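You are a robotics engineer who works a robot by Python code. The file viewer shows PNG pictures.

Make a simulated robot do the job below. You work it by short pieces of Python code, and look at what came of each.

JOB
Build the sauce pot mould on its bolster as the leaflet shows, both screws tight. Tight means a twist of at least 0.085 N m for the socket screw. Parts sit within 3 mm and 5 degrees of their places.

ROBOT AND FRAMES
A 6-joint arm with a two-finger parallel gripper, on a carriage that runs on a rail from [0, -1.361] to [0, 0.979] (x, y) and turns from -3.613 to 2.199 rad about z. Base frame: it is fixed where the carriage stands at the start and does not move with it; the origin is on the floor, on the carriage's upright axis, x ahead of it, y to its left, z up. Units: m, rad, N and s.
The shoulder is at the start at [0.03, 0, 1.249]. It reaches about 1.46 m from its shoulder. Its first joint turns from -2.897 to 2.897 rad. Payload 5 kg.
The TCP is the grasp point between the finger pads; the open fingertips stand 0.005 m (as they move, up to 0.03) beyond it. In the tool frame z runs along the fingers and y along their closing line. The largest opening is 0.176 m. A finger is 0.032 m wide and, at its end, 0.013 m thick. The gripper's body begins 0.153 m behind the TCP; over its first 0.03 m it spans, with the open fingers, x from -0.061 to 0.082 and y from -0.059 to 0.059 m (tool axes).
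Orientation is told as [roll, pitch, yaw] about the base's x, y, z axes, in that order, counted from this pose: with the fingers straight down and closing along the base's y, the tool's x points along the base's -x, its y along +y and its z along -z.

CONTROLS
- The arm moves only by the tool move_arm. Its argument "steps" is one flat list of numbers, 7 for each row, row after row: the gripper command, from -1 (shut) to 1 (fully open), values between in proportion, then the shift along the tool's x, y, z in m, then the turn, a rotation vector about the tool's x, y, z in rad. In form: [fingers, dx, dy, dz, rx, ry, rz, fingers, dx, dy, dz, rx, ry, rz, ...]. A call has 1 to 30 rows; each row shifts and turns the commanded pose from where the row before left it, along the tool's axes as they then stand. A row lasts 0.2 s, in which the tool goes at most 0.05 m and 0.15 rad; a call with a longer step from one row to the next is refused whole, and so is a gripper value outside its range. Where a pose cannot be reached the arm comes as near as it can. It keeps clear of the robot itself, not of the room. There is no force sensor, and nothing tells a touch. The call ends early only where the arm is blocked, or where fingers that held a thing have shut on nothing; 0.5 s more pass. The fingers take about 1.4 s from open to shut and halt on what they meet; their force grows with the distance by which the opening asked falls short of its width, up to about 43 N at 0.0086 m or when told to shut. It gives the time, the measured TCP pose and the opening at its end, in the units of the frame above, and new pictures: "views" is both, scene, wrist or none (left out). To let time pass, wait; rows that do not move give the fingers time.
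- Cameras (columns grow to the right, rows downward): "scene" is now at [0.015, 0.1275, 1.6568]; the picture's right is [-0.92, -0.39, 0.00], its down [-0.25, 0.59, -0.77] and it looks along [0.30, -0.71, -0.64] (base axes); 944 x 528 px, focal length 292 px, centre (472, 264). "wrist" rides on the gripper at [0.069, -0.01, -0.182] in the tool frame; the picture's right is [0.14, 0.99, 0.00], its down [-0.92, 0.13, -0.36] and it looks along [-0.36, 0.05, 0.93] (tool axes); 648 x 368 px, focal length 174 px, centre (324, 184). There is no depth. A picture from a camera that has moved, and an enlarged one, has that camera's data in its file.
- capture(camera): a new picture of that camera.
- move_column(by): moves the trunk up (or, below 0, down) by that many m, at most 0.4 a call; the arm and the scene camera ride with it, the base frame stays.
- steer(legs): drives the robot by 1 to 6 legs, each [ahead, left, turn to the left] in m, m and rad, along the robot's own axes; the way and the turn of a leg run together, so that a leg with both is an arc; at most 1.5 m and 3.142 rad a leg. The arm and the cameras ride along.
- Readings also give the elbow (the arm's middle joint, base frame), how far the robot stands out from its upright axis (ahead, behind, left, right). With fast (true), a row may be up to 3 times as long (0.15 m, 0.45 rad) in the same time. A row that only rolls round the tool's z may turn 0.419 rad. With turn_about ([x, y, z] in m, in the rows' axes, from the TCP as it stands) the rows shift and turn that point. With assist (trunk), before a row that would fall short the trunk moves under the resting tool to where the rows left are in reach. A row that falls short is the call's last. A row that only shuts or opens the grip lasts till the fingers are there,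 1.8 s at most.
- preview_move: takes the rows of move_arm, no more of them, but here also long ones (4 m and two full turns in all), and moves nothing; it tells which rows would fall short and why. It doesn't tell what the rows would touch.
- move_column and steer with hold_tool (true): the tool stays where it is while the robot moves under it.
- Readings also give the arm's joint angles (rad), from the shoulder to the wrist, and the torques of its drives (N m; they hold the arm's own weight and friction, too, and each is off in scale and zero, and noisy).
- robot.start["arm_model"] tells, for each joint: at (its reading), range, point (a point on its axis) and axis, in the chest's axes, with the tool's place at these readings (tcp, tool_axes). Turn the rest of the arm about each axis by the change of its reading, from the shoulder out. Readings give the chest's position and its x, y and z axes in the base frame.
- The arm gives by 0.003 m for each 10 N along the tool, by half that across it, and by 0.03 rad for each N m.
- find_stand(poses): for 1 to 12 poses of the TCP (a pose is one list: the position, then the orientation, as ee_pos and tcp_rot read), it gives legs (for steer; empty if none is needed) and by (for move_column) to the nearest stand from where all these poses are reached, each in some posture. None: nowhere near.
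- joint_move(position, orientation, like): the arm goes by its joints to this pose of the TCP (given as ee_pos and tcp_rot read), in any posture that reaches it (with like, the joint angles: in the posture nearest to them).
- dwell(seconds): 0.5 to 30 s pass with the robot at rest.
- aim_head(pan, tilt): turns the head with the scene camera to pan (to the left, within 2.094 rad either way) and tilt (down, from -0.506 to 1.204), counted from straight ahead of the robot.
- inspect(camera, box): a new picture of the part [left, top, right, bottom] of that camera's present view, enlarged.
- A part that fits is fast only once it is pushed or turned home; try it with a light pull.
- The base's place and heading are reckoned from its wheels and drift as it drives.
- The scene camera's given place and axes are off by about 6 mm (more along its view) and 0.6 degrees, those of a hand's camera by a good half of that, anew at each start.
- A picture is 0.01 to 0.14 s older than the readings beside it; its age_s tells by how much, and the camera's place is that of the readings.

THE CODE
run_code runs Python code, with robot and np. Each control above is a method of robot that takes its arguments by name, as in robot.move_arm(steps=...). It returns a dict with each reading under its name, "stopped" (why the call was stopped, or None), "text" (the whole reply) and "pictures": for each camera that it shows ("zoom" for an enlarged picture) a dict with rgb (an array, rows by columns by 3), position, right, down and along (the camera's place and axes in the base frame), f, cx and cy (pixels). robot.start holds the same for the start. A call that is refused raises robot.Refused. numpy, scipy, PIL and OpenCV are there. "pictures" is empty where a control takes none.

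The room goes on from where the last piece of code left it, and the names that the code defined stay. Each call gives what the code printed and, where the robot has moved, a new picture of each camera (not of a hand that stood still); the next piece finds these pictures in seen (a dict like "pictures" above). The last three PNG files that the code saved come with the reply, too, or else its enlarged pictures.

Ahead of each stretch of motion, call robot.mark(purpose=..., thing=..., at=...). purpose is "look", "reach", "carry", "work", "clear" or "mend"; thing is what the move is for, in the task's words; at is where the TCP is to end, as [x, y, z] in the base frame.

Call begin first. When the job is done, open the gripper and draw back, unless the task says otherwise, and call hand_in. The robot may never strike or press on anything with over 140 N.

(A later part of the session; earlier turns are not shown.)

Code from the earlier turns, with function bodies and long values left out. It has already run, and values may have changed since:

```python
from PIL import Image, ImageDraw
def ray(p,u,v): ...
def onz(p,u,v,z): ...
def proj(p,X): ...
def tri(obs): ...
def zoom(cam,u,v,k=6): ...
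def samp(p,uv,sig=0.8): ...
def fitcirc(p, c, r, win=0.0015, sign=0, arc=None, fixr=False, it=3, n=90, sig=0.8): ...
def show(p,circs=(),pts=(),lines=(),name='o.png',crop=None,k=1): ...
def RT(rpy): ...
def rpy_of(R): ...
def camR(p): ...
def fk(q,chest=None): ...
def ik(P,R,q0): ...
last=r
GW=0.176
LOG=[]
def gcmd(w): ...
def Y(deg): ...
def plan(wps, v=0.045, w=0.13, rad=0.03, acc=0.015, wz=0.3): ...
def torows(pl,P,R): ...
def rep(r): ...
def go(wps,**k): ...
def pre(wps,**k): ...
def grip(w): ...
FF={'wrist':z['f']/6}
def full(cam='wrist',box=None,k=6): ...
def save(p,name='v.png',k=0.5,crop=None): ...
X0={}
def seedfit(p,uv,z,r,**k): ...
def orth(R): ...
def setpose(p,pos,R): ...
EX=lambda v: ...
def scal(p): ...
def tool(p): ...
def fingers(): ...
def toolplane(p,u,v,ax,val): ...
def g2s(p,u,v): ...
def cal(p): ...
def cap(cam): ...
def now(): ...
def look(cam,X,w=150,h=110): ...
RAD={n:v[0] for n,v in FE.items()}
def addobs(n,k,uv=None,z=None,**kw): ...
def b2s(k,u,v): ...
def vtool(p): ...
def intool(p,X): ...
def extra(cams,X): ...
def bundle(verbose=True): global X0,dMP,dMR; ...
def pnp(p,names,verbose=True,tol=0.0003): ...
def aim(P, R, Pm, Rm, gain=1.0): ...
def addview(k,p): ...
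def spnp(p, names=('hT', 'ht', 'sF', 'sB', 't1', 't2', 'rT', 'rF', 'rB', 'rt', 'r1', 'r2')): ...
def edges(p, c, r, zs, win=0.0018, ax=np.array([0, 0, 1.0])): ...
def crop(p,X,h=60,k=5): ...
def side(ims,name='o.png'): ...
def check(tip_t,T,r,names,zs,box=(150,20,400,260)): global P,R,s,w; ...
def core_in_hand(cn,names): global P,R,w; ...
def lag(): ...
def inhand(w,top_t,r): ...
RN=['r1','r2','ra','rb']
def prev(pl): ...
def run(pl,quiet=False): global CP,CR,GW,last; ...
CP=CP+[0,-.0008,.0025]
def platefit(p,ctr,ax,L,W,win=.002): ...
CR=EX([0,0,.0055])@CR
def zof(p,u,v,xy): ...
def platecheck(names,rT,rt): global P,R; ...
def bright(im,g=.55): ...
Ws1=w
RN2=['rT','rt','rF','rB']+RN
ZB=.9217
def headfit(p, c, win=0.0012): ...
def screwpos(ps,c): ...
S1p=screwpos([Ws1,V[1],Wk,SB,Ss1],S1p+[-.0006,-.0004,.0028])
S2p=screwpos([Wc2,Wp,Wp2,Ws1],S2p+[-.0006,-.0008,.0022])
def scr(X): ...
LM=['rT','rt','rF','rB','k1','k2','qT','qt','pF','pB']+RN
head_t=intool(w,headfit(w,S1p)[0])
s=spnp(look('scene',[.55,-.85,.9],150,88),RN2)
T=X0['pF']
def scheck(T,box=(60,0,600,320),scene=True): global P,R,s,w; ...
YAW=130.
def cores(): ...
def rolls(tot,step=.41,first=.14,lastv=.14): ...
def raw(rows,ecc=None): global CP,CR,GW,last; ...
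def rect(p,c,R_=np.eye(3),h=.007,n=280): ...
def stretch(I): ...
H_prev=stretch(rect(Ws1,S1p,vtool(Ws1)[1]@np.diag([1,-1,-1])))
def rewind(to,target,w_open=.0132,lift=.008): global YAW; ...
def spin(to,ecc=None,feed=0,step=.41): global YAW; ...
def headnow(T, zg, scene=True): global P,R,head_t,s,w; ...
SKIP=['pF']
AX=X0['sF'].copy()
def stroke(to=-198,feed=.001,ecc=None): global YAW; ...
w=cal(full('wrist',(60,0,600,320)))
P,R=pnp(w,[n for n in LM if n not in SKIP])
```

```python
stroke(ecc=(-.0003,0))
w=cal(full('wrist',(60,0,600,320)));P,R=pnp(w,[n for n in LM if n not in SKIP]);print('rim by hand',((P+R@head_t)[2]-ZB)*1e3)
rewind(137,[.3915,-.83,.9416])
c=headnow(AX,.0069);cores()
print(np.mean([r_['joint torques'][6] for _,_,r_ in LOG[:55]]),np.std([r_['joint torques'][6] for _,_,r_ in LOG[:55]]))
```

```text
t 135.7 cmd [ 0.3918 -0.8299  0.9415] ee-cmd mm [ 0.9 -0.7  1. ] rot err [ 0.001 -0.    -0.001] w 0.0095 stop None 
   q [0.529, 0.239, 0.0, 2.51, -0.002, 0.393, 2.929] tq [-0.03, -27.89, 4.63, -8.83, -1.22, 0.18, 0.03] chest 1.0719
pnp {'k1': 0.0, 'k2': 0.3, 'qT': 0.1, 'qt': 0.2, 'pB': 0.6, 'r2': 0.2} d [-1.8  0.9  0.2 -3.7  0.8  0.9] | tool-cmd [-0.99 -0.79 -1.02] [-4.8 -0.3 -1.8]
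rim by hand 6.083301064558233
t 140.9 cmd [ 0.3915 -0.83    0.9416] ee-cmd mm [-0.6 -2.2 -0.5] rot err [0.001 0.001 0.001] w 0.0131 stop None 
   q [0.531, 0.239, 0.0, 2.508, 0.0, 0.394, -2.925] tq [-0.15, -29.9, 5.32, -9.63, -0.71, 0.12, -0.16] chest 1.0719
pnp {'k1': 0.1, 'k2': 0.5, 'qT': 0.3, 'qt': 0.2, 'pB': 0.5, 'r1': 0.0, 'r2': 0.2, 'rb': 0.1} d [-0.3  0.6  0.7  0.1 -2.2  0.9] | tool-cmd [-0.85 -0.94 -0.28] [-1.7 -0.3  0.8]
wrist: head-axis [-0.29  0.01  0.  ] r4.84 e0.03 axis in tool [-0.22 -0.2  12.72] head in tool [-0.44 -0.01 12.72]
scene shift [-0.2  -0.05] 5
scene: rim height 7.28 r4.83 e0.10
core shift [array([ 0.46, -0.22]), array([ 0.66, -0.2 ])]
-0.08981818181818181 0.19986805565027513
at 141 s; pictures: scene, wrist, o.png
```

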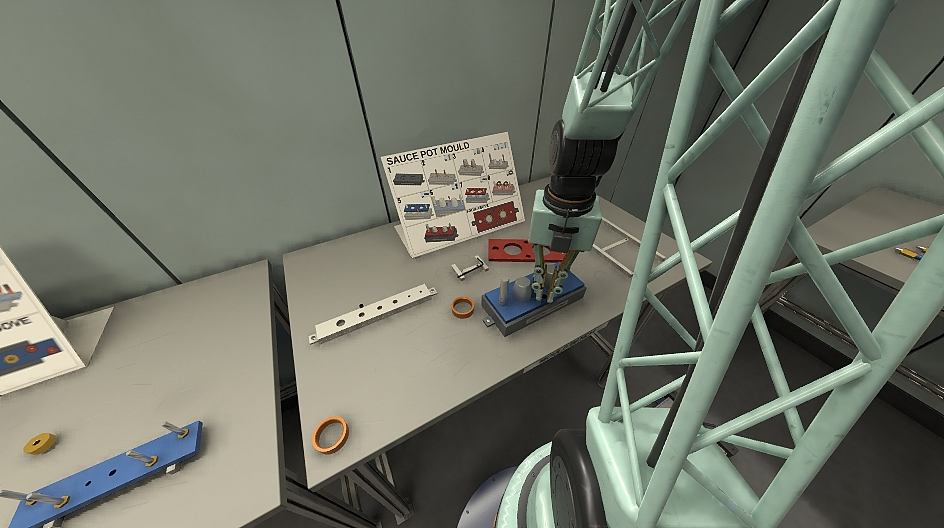

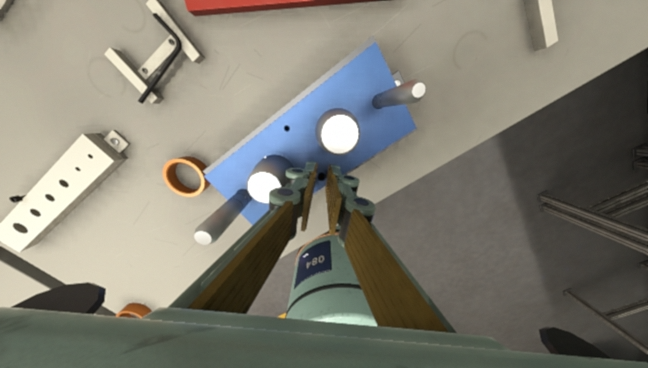

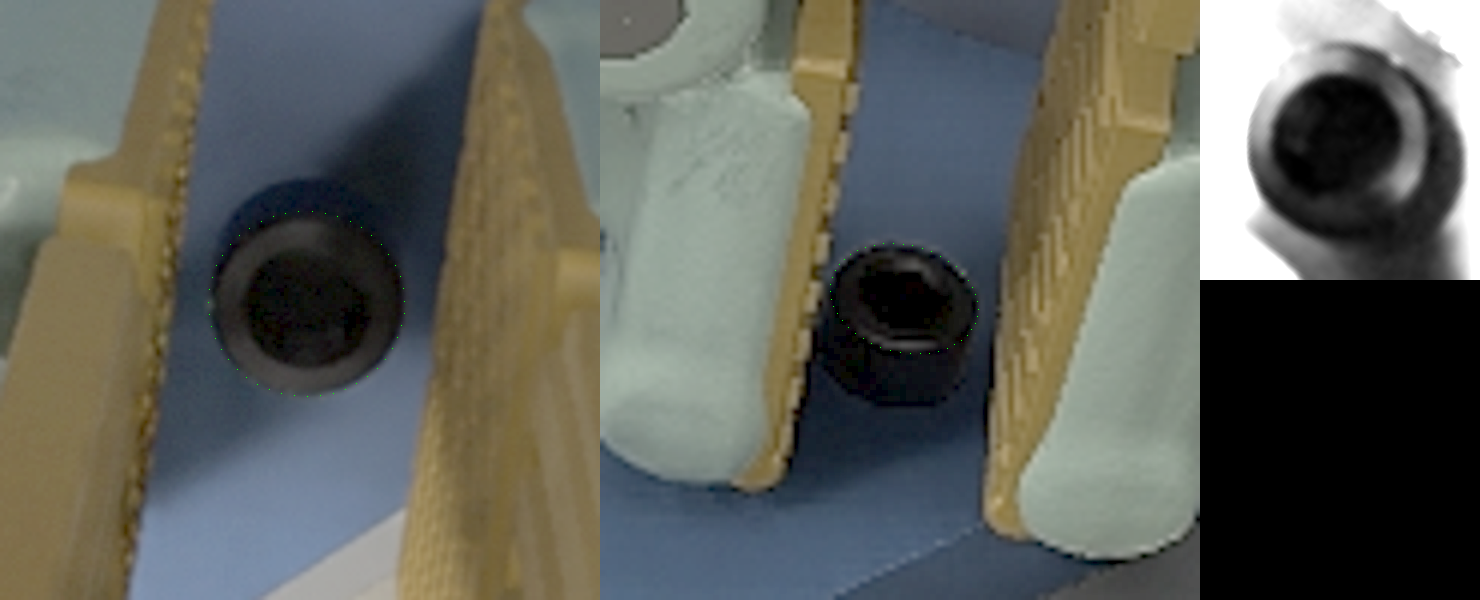

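```python
def tight(p,X,cam='wrist',bw=16,bh=10,N=6):
    q=cap(cam);setpose(q,p['position'],camR(p));q['f']=FF[cam];u,v=proj(q,X)
    box=[int(round(u-bw/2)),int(round(v-bh/2))];box+=[box[0]+bw,box[1]+bh]
    zs=[robot.inspect(camera=cam,box=box)['pictures']['zoom'] for _ in range(N)]
    z=dict(zs[0]);z['rgb']=np.mean([x['rgb'] for x in zs],0);setpose(z,p['position'],camR(p));return z
z=tight(w,c);print(z['rgb'].shape,z['f'])
z2=tight(s,c,'scene',10,6);print(z2['rgb'].shape,z2['f'])
def logim(I,fr=.28):
    G=np.log(I.mean(-1)+2);n=len(G);yy,xx=np.mgrid[:n,:n];m=np.hypot(yy-n/2,xx-n/2)<n*fr
    lo,hi=np.percentile(G[m],[.5,99]);return Image.fromarray(np.clip((G-lo)/(hi-lo)*240,0,255).astype(np.uint8)).convert('RGB')
def rect2(z,c,h=.0055,n=400):
    g=np.linspace(-h,h,n);X=c+g[None,:,None]*np.array([1.,0,0])-g[:,None,None]*np.array([0,1.,0])
    return samp(z,proj(z,X),max(.7,z['f']/1047*.4))
side([Image.fromarray(z['rgb'].astype(np.uint8)),logim(rect2(z,c)),logim(rect2(z2,c))])
```

```text
(368, 648, 3) 2792.0
(528, 944, 3) 4664.2
at 141 s; pictures: o.png
```

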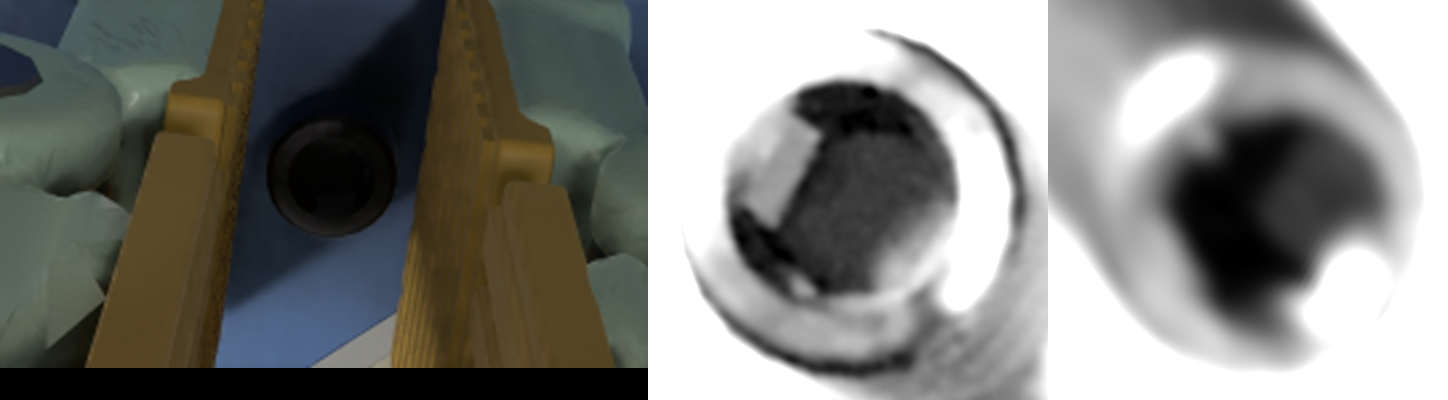

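```python
def hexim(c): return logim(rect2(tight(w,c),c))
def guide(im,ang):
    d=ImageDraw.Draw(im);r_=.00325/.0055*200
    pts=[(200+r_*np.cos(np.radians(ang+60*i)),200-r_*np.sin(np.radians(ang+60*i))) for i in range(7)];d.line(pts,fill=(255,0,0));d.text((5,5),'%.0f'%(ang%60),fill=(255,0,0));return im
H=[guide(hexim(c),3)]
stroke(ecc=(-.0003,0),feed=.0008)
w=cal(full('wrist',(60,0,600,320)));P,R=pnp(w,[n for n in LM if n not in SKIP]);print('rim by hand',((P+R@head_t)[2]-ZB)*1e3)
H.append(guide(hexim(np.r_[c[:2],c[2]-.0009]),3-335));side(H)
```

```text
t 145.9 cmd [ 0.3916 -0.8299  0.9408] ee-cmd mm [ 0.6 -1.4  0.6] rot err [ 0.001 -0.    -0.005] w 0.0086 stop None 
   q [0.531, 0.239, 0.0, 2.51, 0.003, 0.393, 2.923] tq [-0.29, -26.79, 6.12, -7.97, -0.52, 0.27, -0.26] chest 1.0719
pnp {'k1': 0.1, 'k2': 0.3, 'qT': 0.4, 'qt': 0.2, 'pB': 0.8, 'r2': 0.1} d [-0.7  1.3 -0.4 -1.6 -0.4 10. ] | tool-cmd [-0.83 -0.92 -0.24] [ 0.1 -2.3  5.4]
rim by hand 6.13702467614996
at 146 s; pictures: scene, wrist, o.png
```

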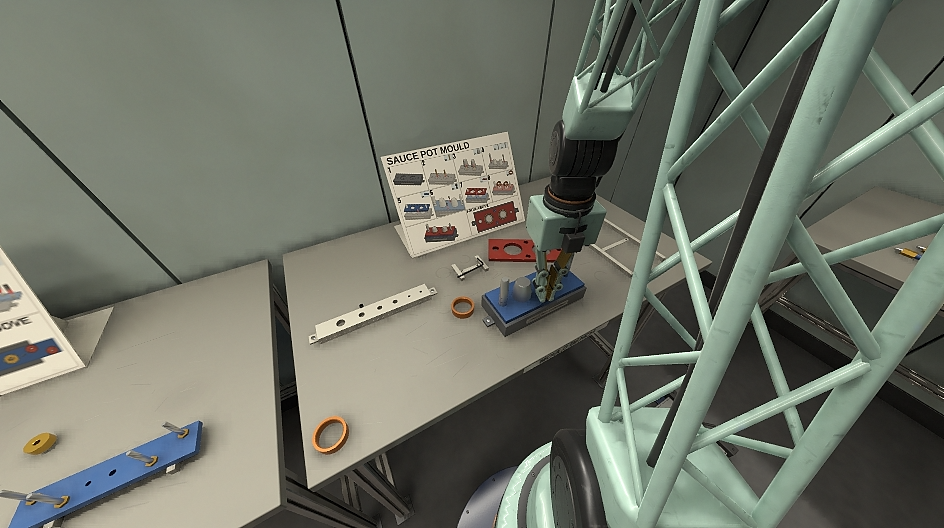

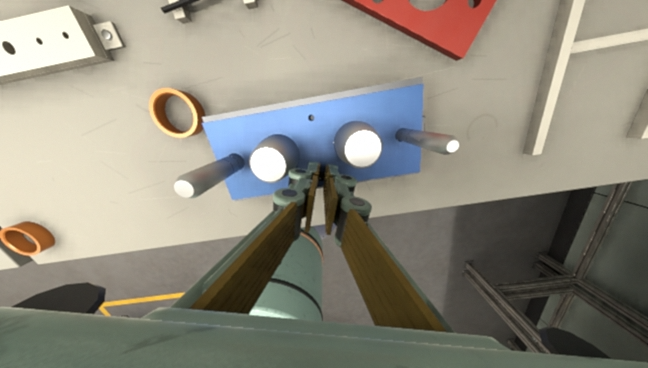

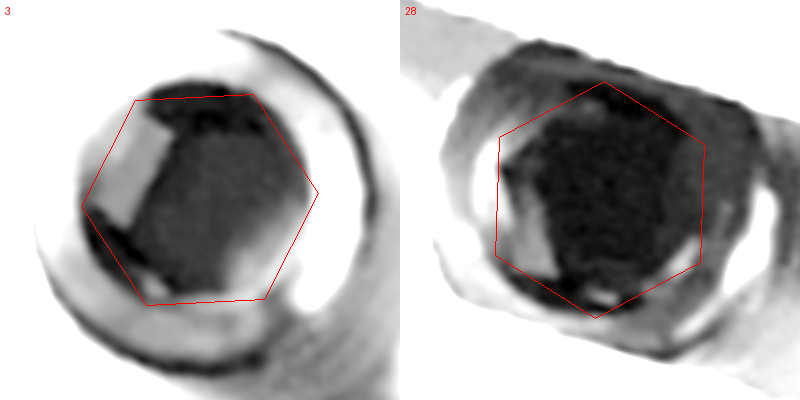

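```python
def tq(n=4):
    v=[robot.dwell(seconds=.5)['joint torques'][6] for _ in range(n)];print('tq7',v,round(float(np.mean(v)),3));return v
tq(4)
rewind(-43,[.3915,-.8298,.9408])
c=headnow(AX,.006);cores()
H=[guide(hexim(c),44)];side(H,'g.png')
```

```text
tq7 [-0.14, -0.12, -0.12, -0.11] -0.122
t 151.0 cmd [ 0.3915 -0.8298  0.9408] ee-cmd mm [-0.2 -0.3 -0.8] rot err [-0.003 -0.    -0.002] w 0.0136 stop None 
   q [0.527, 0.241, 0.0, 2.512, -0.009, 0.387, 0.23] tq [-0.17, -29.35, 5.39, -9.45, -0.75, 0.02, 0.09] chest 1.0719
pnp {'rt': 0.3, 'rF': 0.1, 'rB': 0.2, 'k1': 0.2, 'qT': 0.4, 'r1': 0.2, 'r2': 0.1} d [-1.2 -0.5  0.4  1.7 -4.   2. ] | tool-cmd [-0.62 -0.77 -1.18] [-0.5 -2.2 -1.1]
wrist: head-axis [-0.26  0.02  0.  ] r4.86 e0.03 axis in tool [ 0.14 -0.26 11.92] head in tool [ 0.35 -0.42 11.92]
scene shift [ 0.05 -0.58] 4
scene: rim height 6.13 r4.84 e0.07
core shift [array([ 0.15, -0.09]), array([ 0.32, -0.07])]
at 151 s; pictures: scene, wrist, o.png, g.png
```

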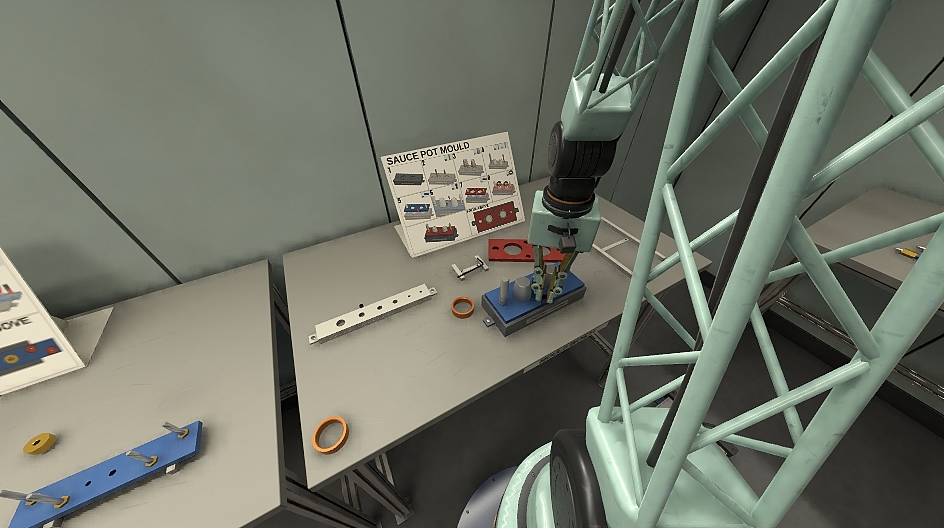

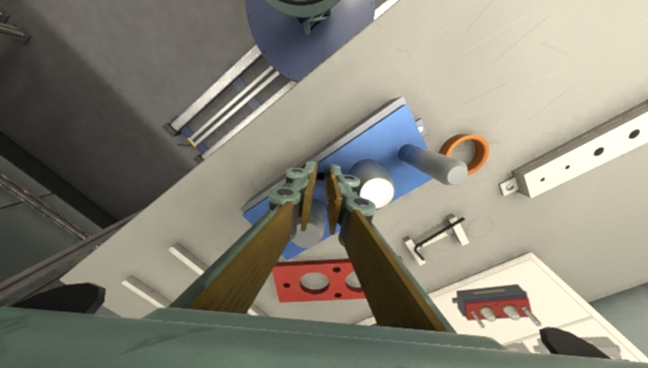

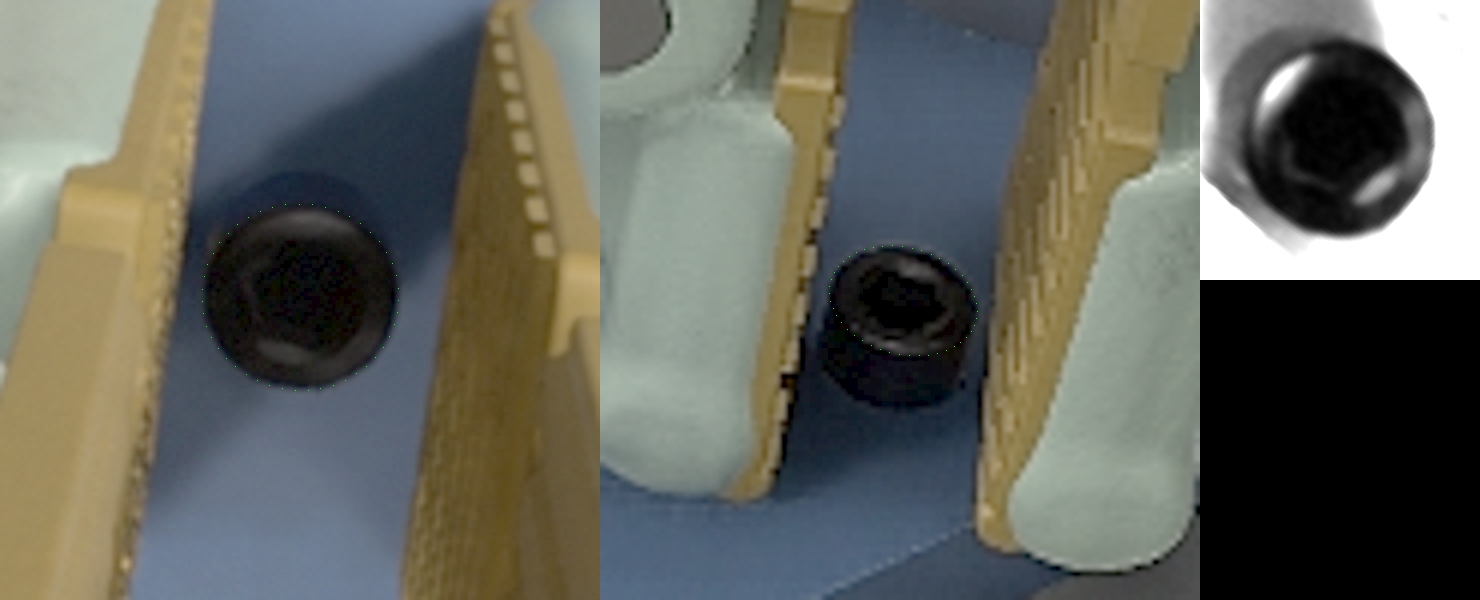

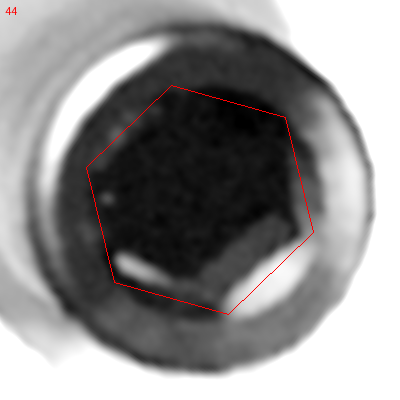

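```python
grip(0)
def twist(n,step=.06):
    global YAW
    v=[]
    for i in range(n):
        raw([[0,0,0,0,0,0,step/2],[0,0,0,0,0,0,step/2]]);YAW-=np.degrees(step);v.append(last['joint torques'][6])
    print(v,np.mean(v));return v
v1=twist(8)
tq(2)
w=cal(full('wrist',(60,0,600,320)));P,R=pnp(w,[n for n in LM if n not in SKIP])
H.append(guide(hexim(c),41));side(H,'g.png')
```

```text
t 151.8 cmd [ 0.3915 -0.8298  0.9408] ee-cmd mm [-0.3 -0.3 -0.9] rot err [-0.004  0.001 -0.002] w 0.0097 stop None 
   q [0.527, 0.241, 0.0, 2.513, -0.01, 0.387, 0.232] tq [-0.1, -31.43, 4.24, -9.29, -0.85, -0.28, 0.11] chest 1.0719
t 152.4 cmd [ 0.3915 -0.8298  0.9408] ee-cmd mm [-0.3 -0.3 -0.9] rot err [-0.005 -0.001  0.   ] w 0.0097 stop None 
   q [0.527, 0.239, 0.0, 2.513, -0.01, 0.387, 0.29] tq [-0.36, -29.09, 5.21, -10.03, -0.68, 0.03, -0.27] chest 1.0719
t 153.0 cmd [ 0.3915 -0.8298  0.9408] ee-cmd mm [-0.4 -0.3 -0.9] rot err [-0.005  0.001  0.   ] w 0.0097 stop None 
   q [0.527, 0.239, 0.0, 2.513, -0.01, 0.386, 0.349] tq [-0.15, -29.45, 4.67, -9.32, -0.62, 0.28, -0.18] chest 1.0719
t 153.7 cmd [ 0.3915 -0.8298  0.9408] ee-cmd mm [-0.4 -0.3 -0.9] rot err [-0.005  0.    -0.005] w 0.0097 stop None 
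   q [0.527, 0.241, 0.0, 2.513, -0.01, 0.387, 0.414] tq [-0.16, -29.87, 5.78, -10.4, -0.41, 0.12, -0.38] chest 1.0719
t 154.3 cmd [ 0.3915 -0.8298  0.9408] ee-cmd mm [-0.4 -0.3 -0.9] rot err [-0.006  0.001  0.002] w 0.0097 stop None 
   q [0.525, 0.241, 0.0, 2.513, -0.01, 0.387, 0.469] tq [0.45, -27.38, 5.05, -9.44, -0.58, 0.35, -0.41] chest 1.0719
t 154.9 cmd [ 0.3915 -0.8298  0.9408] ee-cmd mm [-0.4 -0.3 -0.9] rot err [-0.003  0.002 -0.004] w 0.0097 stop None 
   q [0.525, 0.241, 0.0, 2.513, -0.012, 0.387, 0.534] tq [0.19, -28.83, 5.55, -8.78, -0.61, -0.05, -0.44] chest 1.0719
t 155.9 cmd [ 0.3915 -0.8298  0.9408] ee-cmd mm [-0.4 -0.3 -1. ] rot err [-0.006  0.001 -0.002] w 0.0097 stop None 
   q [0.525, 0.241, 0.0, 2.513, -0.012, 0.387, 0.592] tq [-0.28, -31.52, 5.8, -9.76, -0.69, -0.05, -0.01] chest 1.0719
t 156.6 cmd [ 0.3915 -0.8298  0.9408] ee-cmd mm [-0.4 -0.3 -1. ] rot err [-0.007  0.001 -0.003] w 0.0097 stop None 
   q [0.525, 0.241, 0.0, 2.513, -0.014, 0.387, 0.658] tq [-0.29, -30.24, 4.84, -10.6, -0.93, 0.28, -0.46] chest 1.0719
t 157.2 cmd [ 0.3915 -0.8298  0.9408] ee-cmd mm [-0.4 -0.3 -1. ] rot err [-0.006  0.002  0.004] w 0.0097 stop None 
   q [0.525, 0.239, 0.0, 2.513, -0.016, 0.386, 0.714] tq [1.01, -31.47, 5.23, -11.39, -0.49, 0.1, -0.18] chest 1.0719
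[-0.27, -0.18, -0.38, -0.41, -0.44, -0.01, -0.46, -0.18] -0.29125
tq7 [0.02, -0.13] -0.055
pnp {'rT': 0.1, 'rt': 0.5, 'k1': 0.4, 'k2': 0.4, 'qT': 0.3, 'qt': 0.2, 'pB': 0.6, 'r2': 0.3} d [-2.3 -0.8 -0.5  0.1 -4.1 -0.3] | tool-cmd [-1.15 -0.93 -1.21] [-3.2 -2.6  1.4]
at 158 s; pictures: scene, wrist, g.png
```

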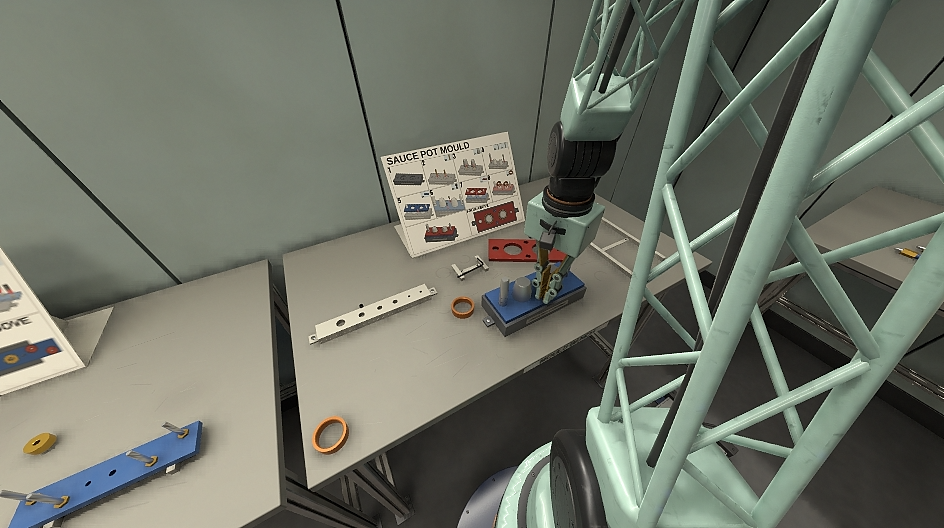

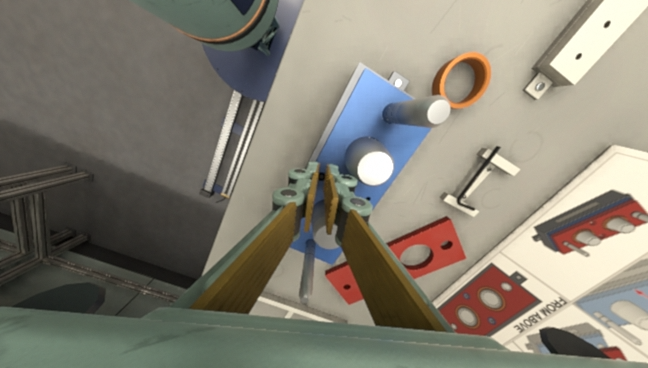

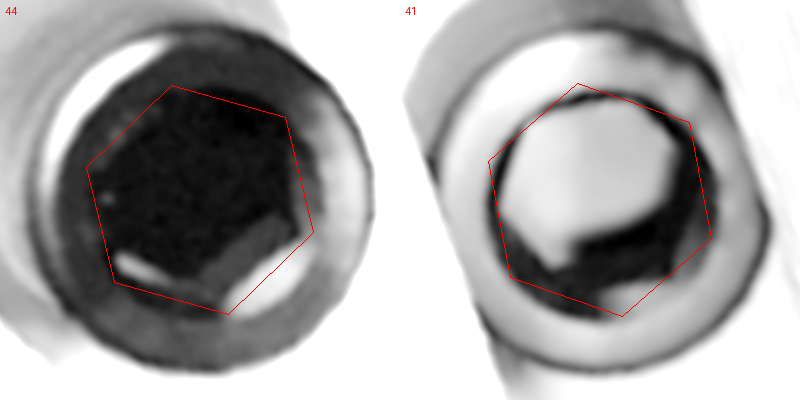

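```python
H=[guide(hexim(c),19)];ang=19
for i in range(3):
    raw([[0,0,0,0,0,0,x] for x in (.14,.22,.22,.1,.04,.01,.003)]);YAW-=np.degrees(.733);ang-=42
    w=cal(full('wrist',(60,0,600,320)));P,R=pnp(w,[n for n in LM if n not in SKIP])
    H.append(guide(hexim(c),ang))
    if last['joint torques'][6]>.3: break
tq(3)
side(H,'g.png')
```

```text
t 160.0 cmd [ 0.3915 -0.8298  0.9408] ee-cmd mm [-0.1  0.2 -0.5] rot err [-0.01   0.011 -0.008] w 0.0085 stop None 
   q [0.52, 0.241, 0.0, 2.51, -0.03, 0.393, 1.475] tq [11.43, -29.39, 4.92, -9.1, 2.98, -0.42, -4.06] chest 1.0719
pnp {'rT': 0.8, 'rt': 0.6, 'rF': 0.1, 'rB': 0.2, 'k1': 0.6, 'qT': 0.3, 'pB': 0.2} d [ -4.7  -4.4   2.6  23.3 -17.    3.4] | tool-cmd [-1.08 -0.81 -0.8 ] [13.9 -9.5 -3.9]
t 161.8 cmd [ 0.3915 -0.8298  0.9408] ee-cmd mm [ 0.5 -0.2  0.3] rot err [-0.022  0.019 -0.002] w 0.009 stop None 
   q [0.508, 0.239, 0.0, 2.508, -0.073, 0.398, 2.257] tq [0.92, -30.83, 5.8, -9.46, 1.09, -0.42, -0.47] chest 1.0702
pnp {'rt': 1.1, 'rF': 0.5, 'rB': 0.2, 'k1': 1.0, 'k2': 0.2, 'qT': 0.2, 'qt': 0.9, 'pB': 0.6} d [ -4.   -4.2   1.7  14.9 -13.2  -5.8] | tool-cmd [-0.85 -0.72  0.01] [-8.5 -1.1 -8.7]
t 163.5 cmd [ 0.3915 -0.8298  0.9408] ee-cmd mm [-1.2 -1.3  0.8] rot err [0.002 0.    0.   ] w 0.0096 stop None 
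   q [0.532, 0.239, 0.0, 2.508, 0.009, 0.398, 2.887] tq [-0.56, -29.4, 5.85, -9.03, -0.17, 0.17, -0.3] chest 1.0703
pnp {'k1': 0.2, 'k2': 0.3, 'qT': 0.1, 'qt': 0.4, 'pB': 0.4, 'r2': 0.3} d [-1.   1.7  0.9 -2.8  2.   2.5] | tool-cmd [-1.1  -0.89  0.39] [ 0.3 -0.   2.2]
tq7 [0.04, -0.06, -0.1] -0.04
at 165 s; pictures: scene, wrist, g.png
```

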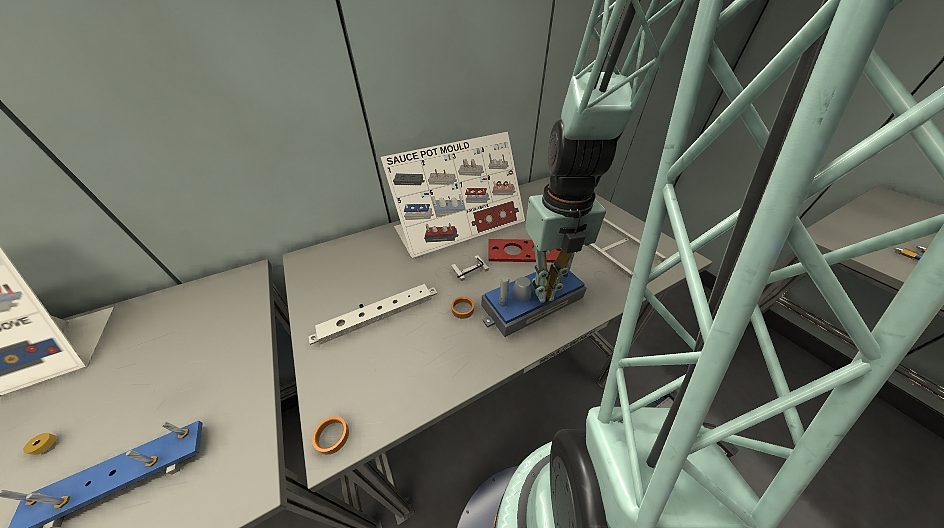

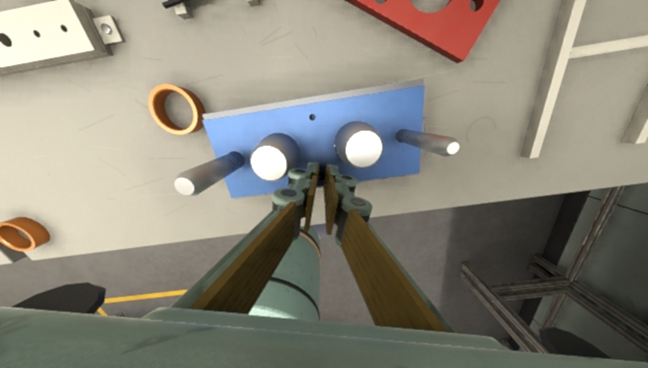

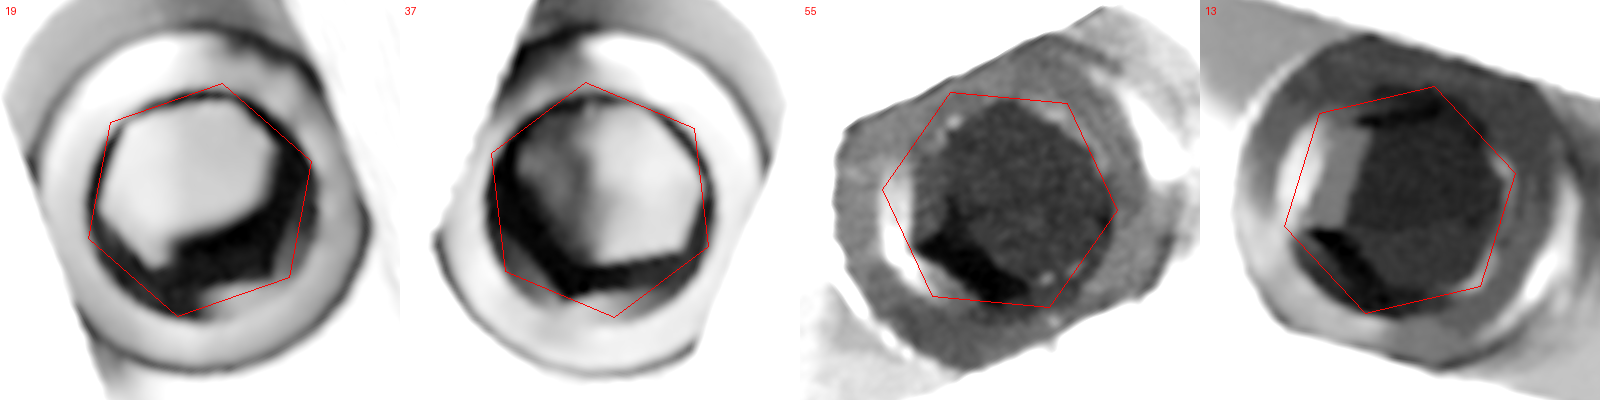

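```python
P0=P.copy();z0=CP[2]
raw([[0,0,0,-.003,0,0,0]]*2+[[0,0,0,-.002,0,0,0],[0,0,0,0,0,0,0]])
w=cal(full('wrist',(60,0,600,320)));P,R=pnp(w,[n for n in LM if n not in SKIP]);print('hand rose',(P-P0)*1e3)
H=[guide(hexim(c),13)];side(H,'g.png')
```

```text
t 165.8 cmd [ 0.3915 -0.8298  0.9488] ee-cmd mm [-1.1 -1.1 -7.1] rot err [-0.003  0.005 -0.003] w 0.0096 stop None 
   q [0.525, 0.237, 0.0, 2.508, -0.012, 0.398, 2.915] tq [-2.55, -36.73, 6.88, -12.8, -0.01, 0.38, -0.12] chest 1.0701
pnp {'k1': 0.3, 'k2': 0.3, 'qT': 0.2, 'qt': 0.5, 'pB': 0.4, 'r2': 0.2} d [-0.5  0.9  0.5  0.3 -1.5 -0.6] | tool-cmd [-1.1  -0.82 -7.56] [-3.7  1.1 -2.6]
hand rose [0.003  0.0729 0.0561]
at 166 s; pictures: scene, wrist, g.png
```

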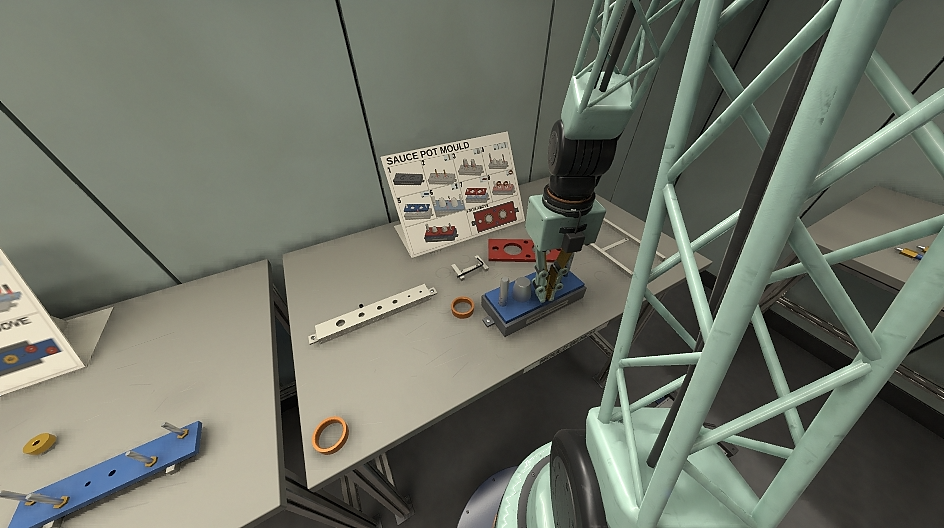

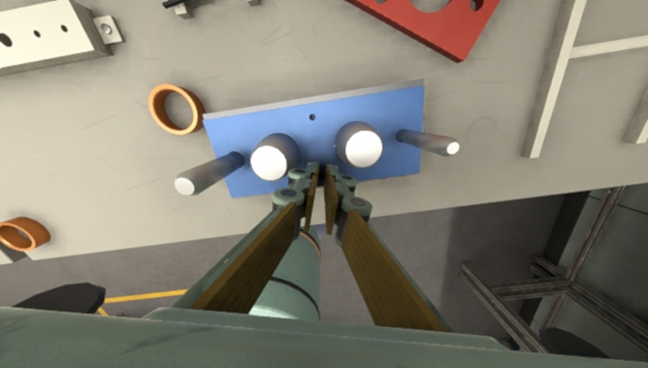

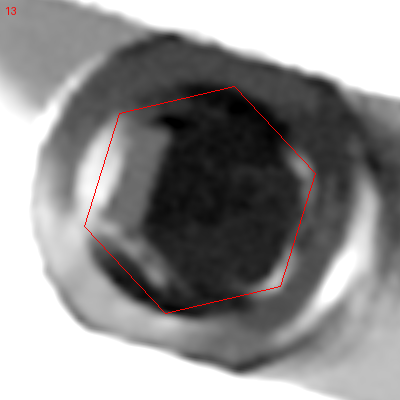

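```python
raw([[0,0,0,.004,0,0,0],[0,0,0,.003,0,0,0],[0,0,0,0,0,0,0]])
b=tq(2)
def creep(n=5,w_=0):
    global YAW
    v=[]
    for i in range(n):
        raw([[w_,0,0,0,0,0,.003],[w_,0,0,0,0,0,.003],[w_,0,0,0,0,0,.002]]);YAW-=np.degrees(.008);v.append(last['joint torques'][6])
    print(v);return v
v=creep(5);tq(3)
w=cal(full('wrist',(60,0,600,320)));P,R=pnp(w,[n for n in LM if n not in SKIP])
H=[guide(hexim(c),13)];side(H,'g.png')
```

```text
t 166.5 cmd [ 0.3915 -0.8298  0.9418] ee-cmd mm [-1.1 -1.1 -0.1] rot err [-0.003  0.005 -0.003] w 0.0096 stop None 
   q [0.525, 0.239, 0.0, 2.508, -0.01, 0.396, 2.911] tq [-1.32, -31.23, 5.23, -9.95, 0.09, -0.2, -0.11] chest 1.0705
tq7 [-0.12, -0.06] -0.09
t 168.2 cmd [ 0.3915 -0.8298  0.9418] ee-cmd mm [-1.1 -1.2 -0.1] rot err [-0.002  0.004  0.003] w 0.0096 stop None 
   q [0.527, 0.239, 0.0, 2.508, -0.009, 0.398, 2.915] tq [-1.04, -31.52, 6.18, -12.49, -0.35, -0.25, -0.03] chest 1.0703
t 169.1 cmd [ 0.3915 -0.8298  0.9418] ee-cmd mm [-1.1 -1.2 -0.1] rot err [-0.002  0.003  0.004] w 0.0096 stop None 
   q [0.527, 0.239, 0.0, 2.508, -0.009, 0.398, 2.92] tq [1.21, -30.88, 5.03, -10.24, -0.49, 0.05, 0.16] chest 1.0703
t 170.0 cmd [ 0.3915 -0.8298  0.9418] ee-cmd mm [-1.1 -1.2 -0.1] rot err [-0.001  0.003  0.003] w 0.0096 stop None 
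   q [0.527, 0.239, 0.0, 2.508, -0.007, 0.398, 2.927] tq [-0.29, -29.77, 5.34, -10.88, -0.51, 0.16, 0.04] chest 1.0703
t 170.7 cmd [ 0.3915 -0.8298  0.9418] ee-cmd mm [-1.1 -1.2 -0.1] rot err [-0.001  0.003  0.004] w 0.0096 stop None 
   q [0.527, 0.239, 0.0, 2.508, -0.007, 0.398, 2.934] tq [0.79, -30.76, 5.35, -9.52, -0.4, -0.19, 0.04] chest 1.0703
t 171.4 cmd [ 0.3915 -0.8298  0.9418] ee-cmd mm [-1.1 -1.2 -0.1] rot err [-0.     0.002  0.006] w 0.0096 stop None 
   q [0.527, 0.239, 0.0, 2.508, -0.007, 0.398, 2.939] tq [-0.02, -31.33, 4.08, -9.99, -0.6, 0.14, -0.02] chest 1.0703
[-0.03, 0.16, 0.04, 0.04, -0.02]
tq7 [0.06, -0.15, 0.08] -0.003
pnp {'k1': 0.3, 'k2': 0.3, 'qT': 0.3, 'qt': 0.7, 'pB': 0.4, 'r2': 0.3} d [-0.9  1.5  0.2 -1.1 -0.5 -1.6] | tool-cmd [-1.07 -0.86 -0.54] [-3.3  1.5  3.6]
at 173 s; pictures: scene, wrist, g.png
```

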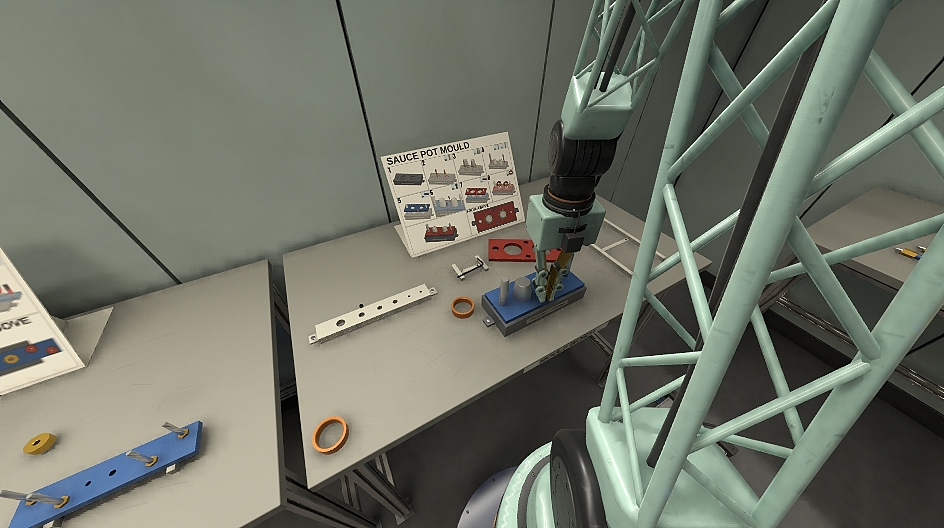

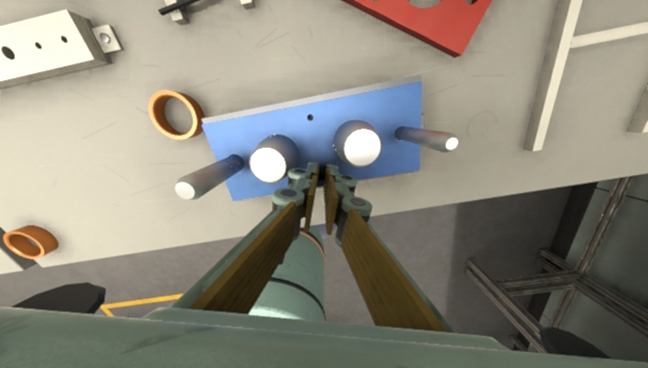

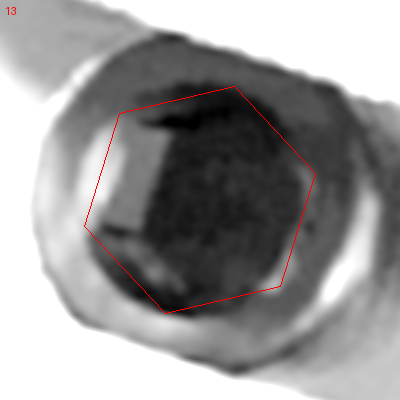

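```python
HEXF=13
robot.mark(purpose='clear',thing='socket screw',at=[CP[0],CP[1],1.035])
grip(.0132)
robot.mark(purpose='reach',thing='second socket screw',at=[S2p[0],S2p[1],0.909])
go([((CP[0],CP[1],.96),None,.0132),((CP[0],CP[1],1.037),Y(-185),.02),((.47,-.70,1.04),Y(-158),.022),((S2p[0],S2p[1],.97),Y(-90),.022),((S2p[0],S2p[1],.924),)],rad=.025,w=.145);YAW=-90
w=cal(full('wrist',(100,0,600,320)));P,R=pnp(w,RN+['k1','k2','qT']);save(w,k=.4);Ws2=w
c=headfit(w,S2p)[0];print(c-S2p,intool(w,c))
s=spnp(look('scene',[.6,-.49,.9],130,88),RN)
side([bright(show(s,scr(S2p),name=None,**crop(s,S2p,50,6))),bright(show(w,scr(S2p),name=None,**crop(w,S2p,100,3)))])
```

```text
t 174.3 cmd [ 0.3915 -0.8298  0.9418] ee-cmd mm [ 0.6  0.  -1.9] rot err [ 0.     0.004 -0.006] w 0.0136 stop None 
   q [0.524, 0.239, 0.0, 2.508, -0.009, 0.398, 2.953] tq [-0.18, -30.04, 4.07, -9.69, -0.85, 0.12, -0.13] chest 1.0703
t 178.4 cmd [ 0.6107 -0.432   0.924 ] ee-cmd mm [ 0.6 -1.3 -3.3] rot err [-0.003 -0.001 -0.008] w 0.0226 stop None 
   q [-0.314, 0.457, 0.0, 2.138, -0.007, 0.546, 1.894] tq [0.46, -44.16, 4.12, -11.76, -0.77, 0.19, -0.17] chest 1.0703
pnp {'r1': 0.1, 'r2': 0.1} d [ 0.2  0.4 -0.5  0.2 -0.  -0. ] | tool-cmd [-0.02 -1.27 -2.46] [-2.1 -0.8 -6. ]
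[0.     0.0003 0.    ] [0.0016 0.     0.0257]
scene shift [ 0.57 -0.24] 4
at 178 s; pictures: scene, wrist, v.png, o.png
```

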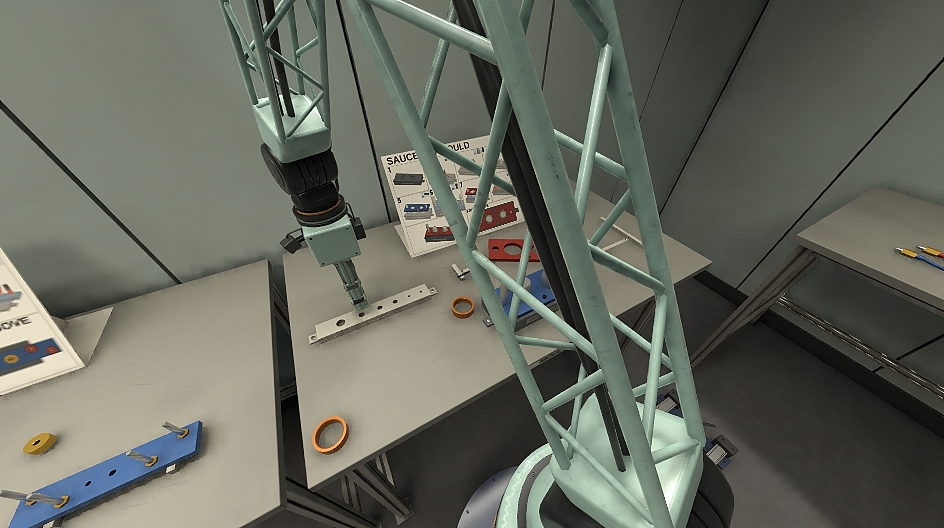

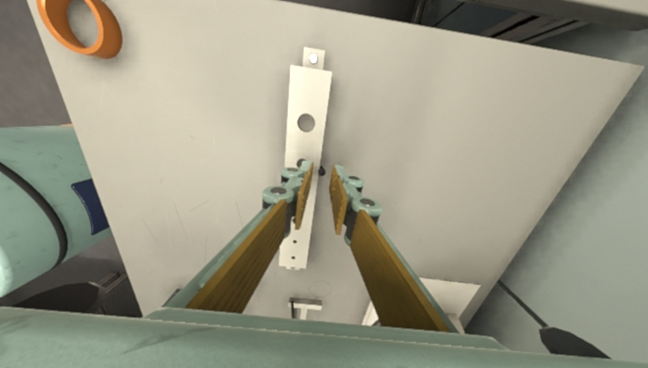

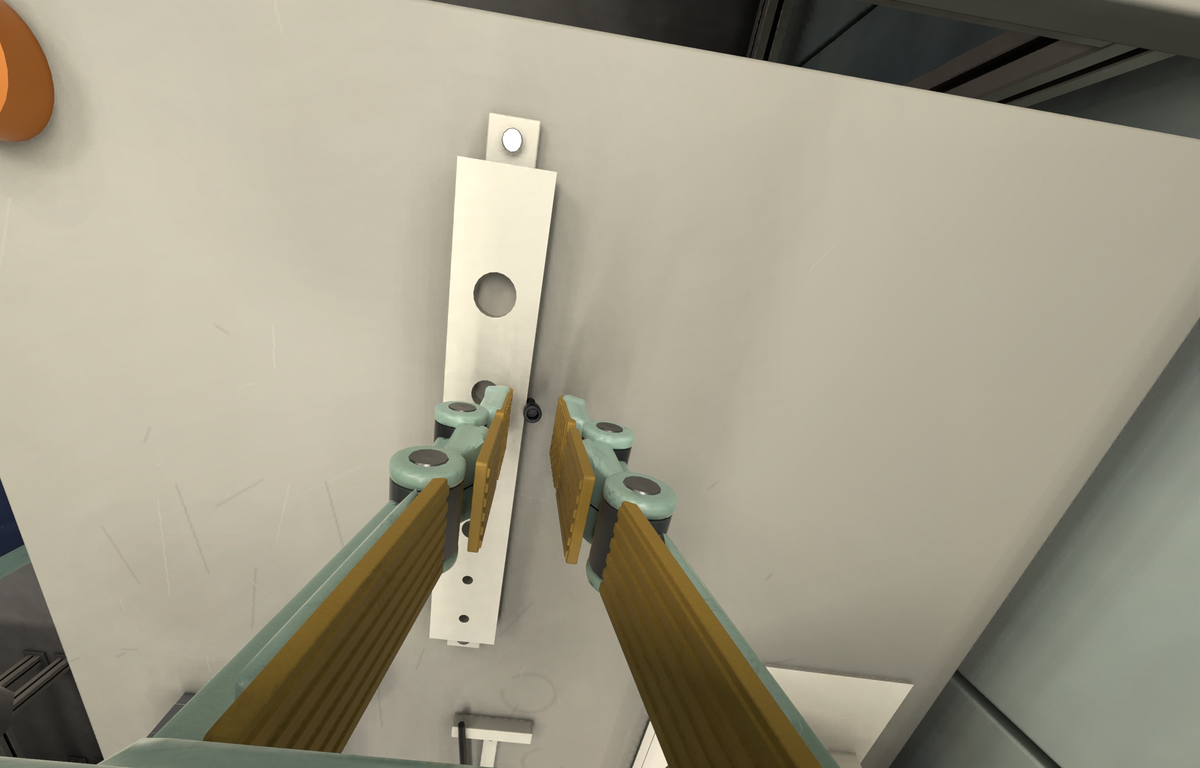

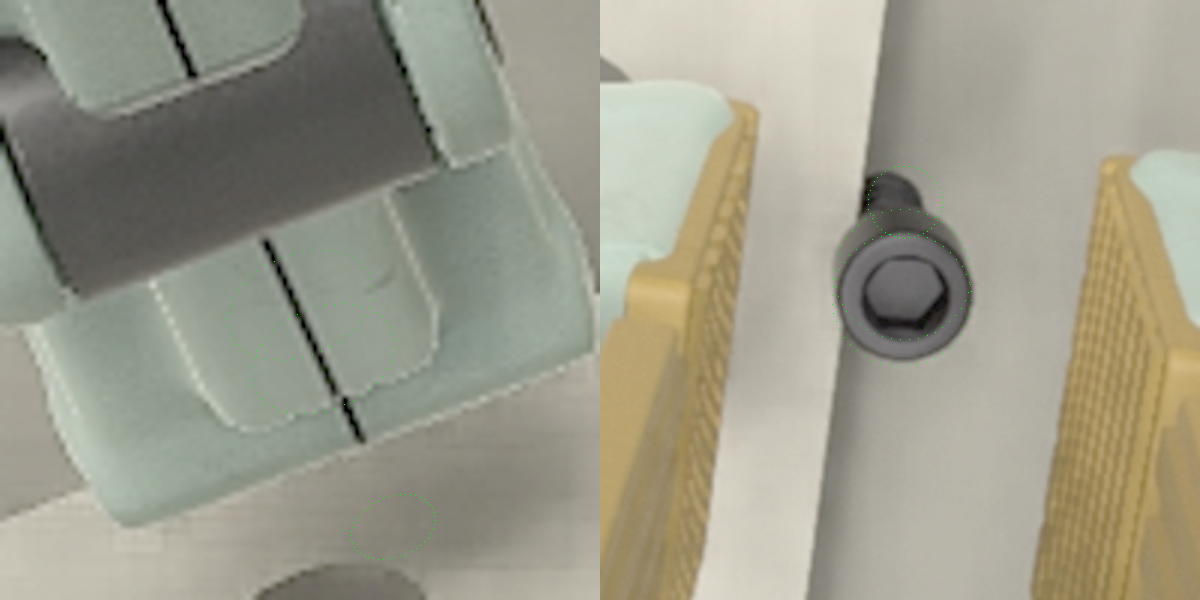

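```python
c0=np.r_[X0['pT'][:2],X0['r1'][2]]
f1=fitcirc(Ws1,c0,.0104);f2=fitcirc(s,c0,.0104);print(f1[:3],f2[:3])
X0['rP']=(f1[0]+f2[0])/2;RAD['rP']=(f1[1]+f2[1])/2
P,R=pnp(w,RN+['rP']);c=headfit(w,S2p)[0];print(c-S2p,intool(w,c))
tg=np.r_[c[0]-.0003,c[1],.9092]
a=CP+(tg-P)
go([(a+[0,0,.006],None,.019),(a,None,.016)],v=.006,acc=.005)
w=cal(full('wrist',(200,0,450,320)));P,R=pnp(w,RN+['rP']);c=headfit(w,S2p)[0];print(c-S2p,intool(w,c),P)
s=spnp(look('scene',[.6,-.49,.9],130,88),RN)
side([bright(show(s,name=None,**crop(s,S2p,50,6))),bright(show(w,scr(S2p),name=None,**crop(w,S2p,100,3)))])
```

```text
(array([ 0.5848, -0.3758,  0.8903]), np.float64(0.010324447656777237), np.float64(5.2803898937772015e-05)) (array([ 0.5848, -0.3758,  0.8903]), np.float64(0.010475112429579872), np.float64(6.68295174565351e-05))
pnp {'r1': 0.0, 'r2': 0.1, 'rP': 0.1} d [ 0.2  0.3 -0.7  0.2 -0.1 -0.5] | tool-cmd [ 0.04 -1.41 -2.6 ] [-2.2 -0.8 -6.5]
[0.0001 0.0002 0.    ] [0.0017 0.     0.0255]
t 179.3 cmd [ 0.6105 -0.4304  0.9118] ee-cmd mm [ 0.4 -0.6 -2.1] rot err [-0.003 -0.001 -0.008] w 0.0176 stop None 
   q [-0.316, 0.473, 0.0, 2.147, -0.007, 0.522, 1.897] tq [0.46, -46.86, 5.94, -11.12, -0.65, 0.21, -0.33] chest 1.0703
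pnp {'r1': 0.1, 'r2': 0.1, 'rP': 0.1} d [-1.2  0.7  1.4 -0.1  0.3 -0.3] | tool-cmd [-0.5  -1.17 -1.63] [-2.2 -0.6 -6.4]
[0.0001 0.0003 0.    ] [-0.0001  0.0008  0.0143] [ 0.61   -0.4316  0.9102]
scene shift [0.11 0.13] 4
at 179 s; pictures: scene, wrist, o.png
```

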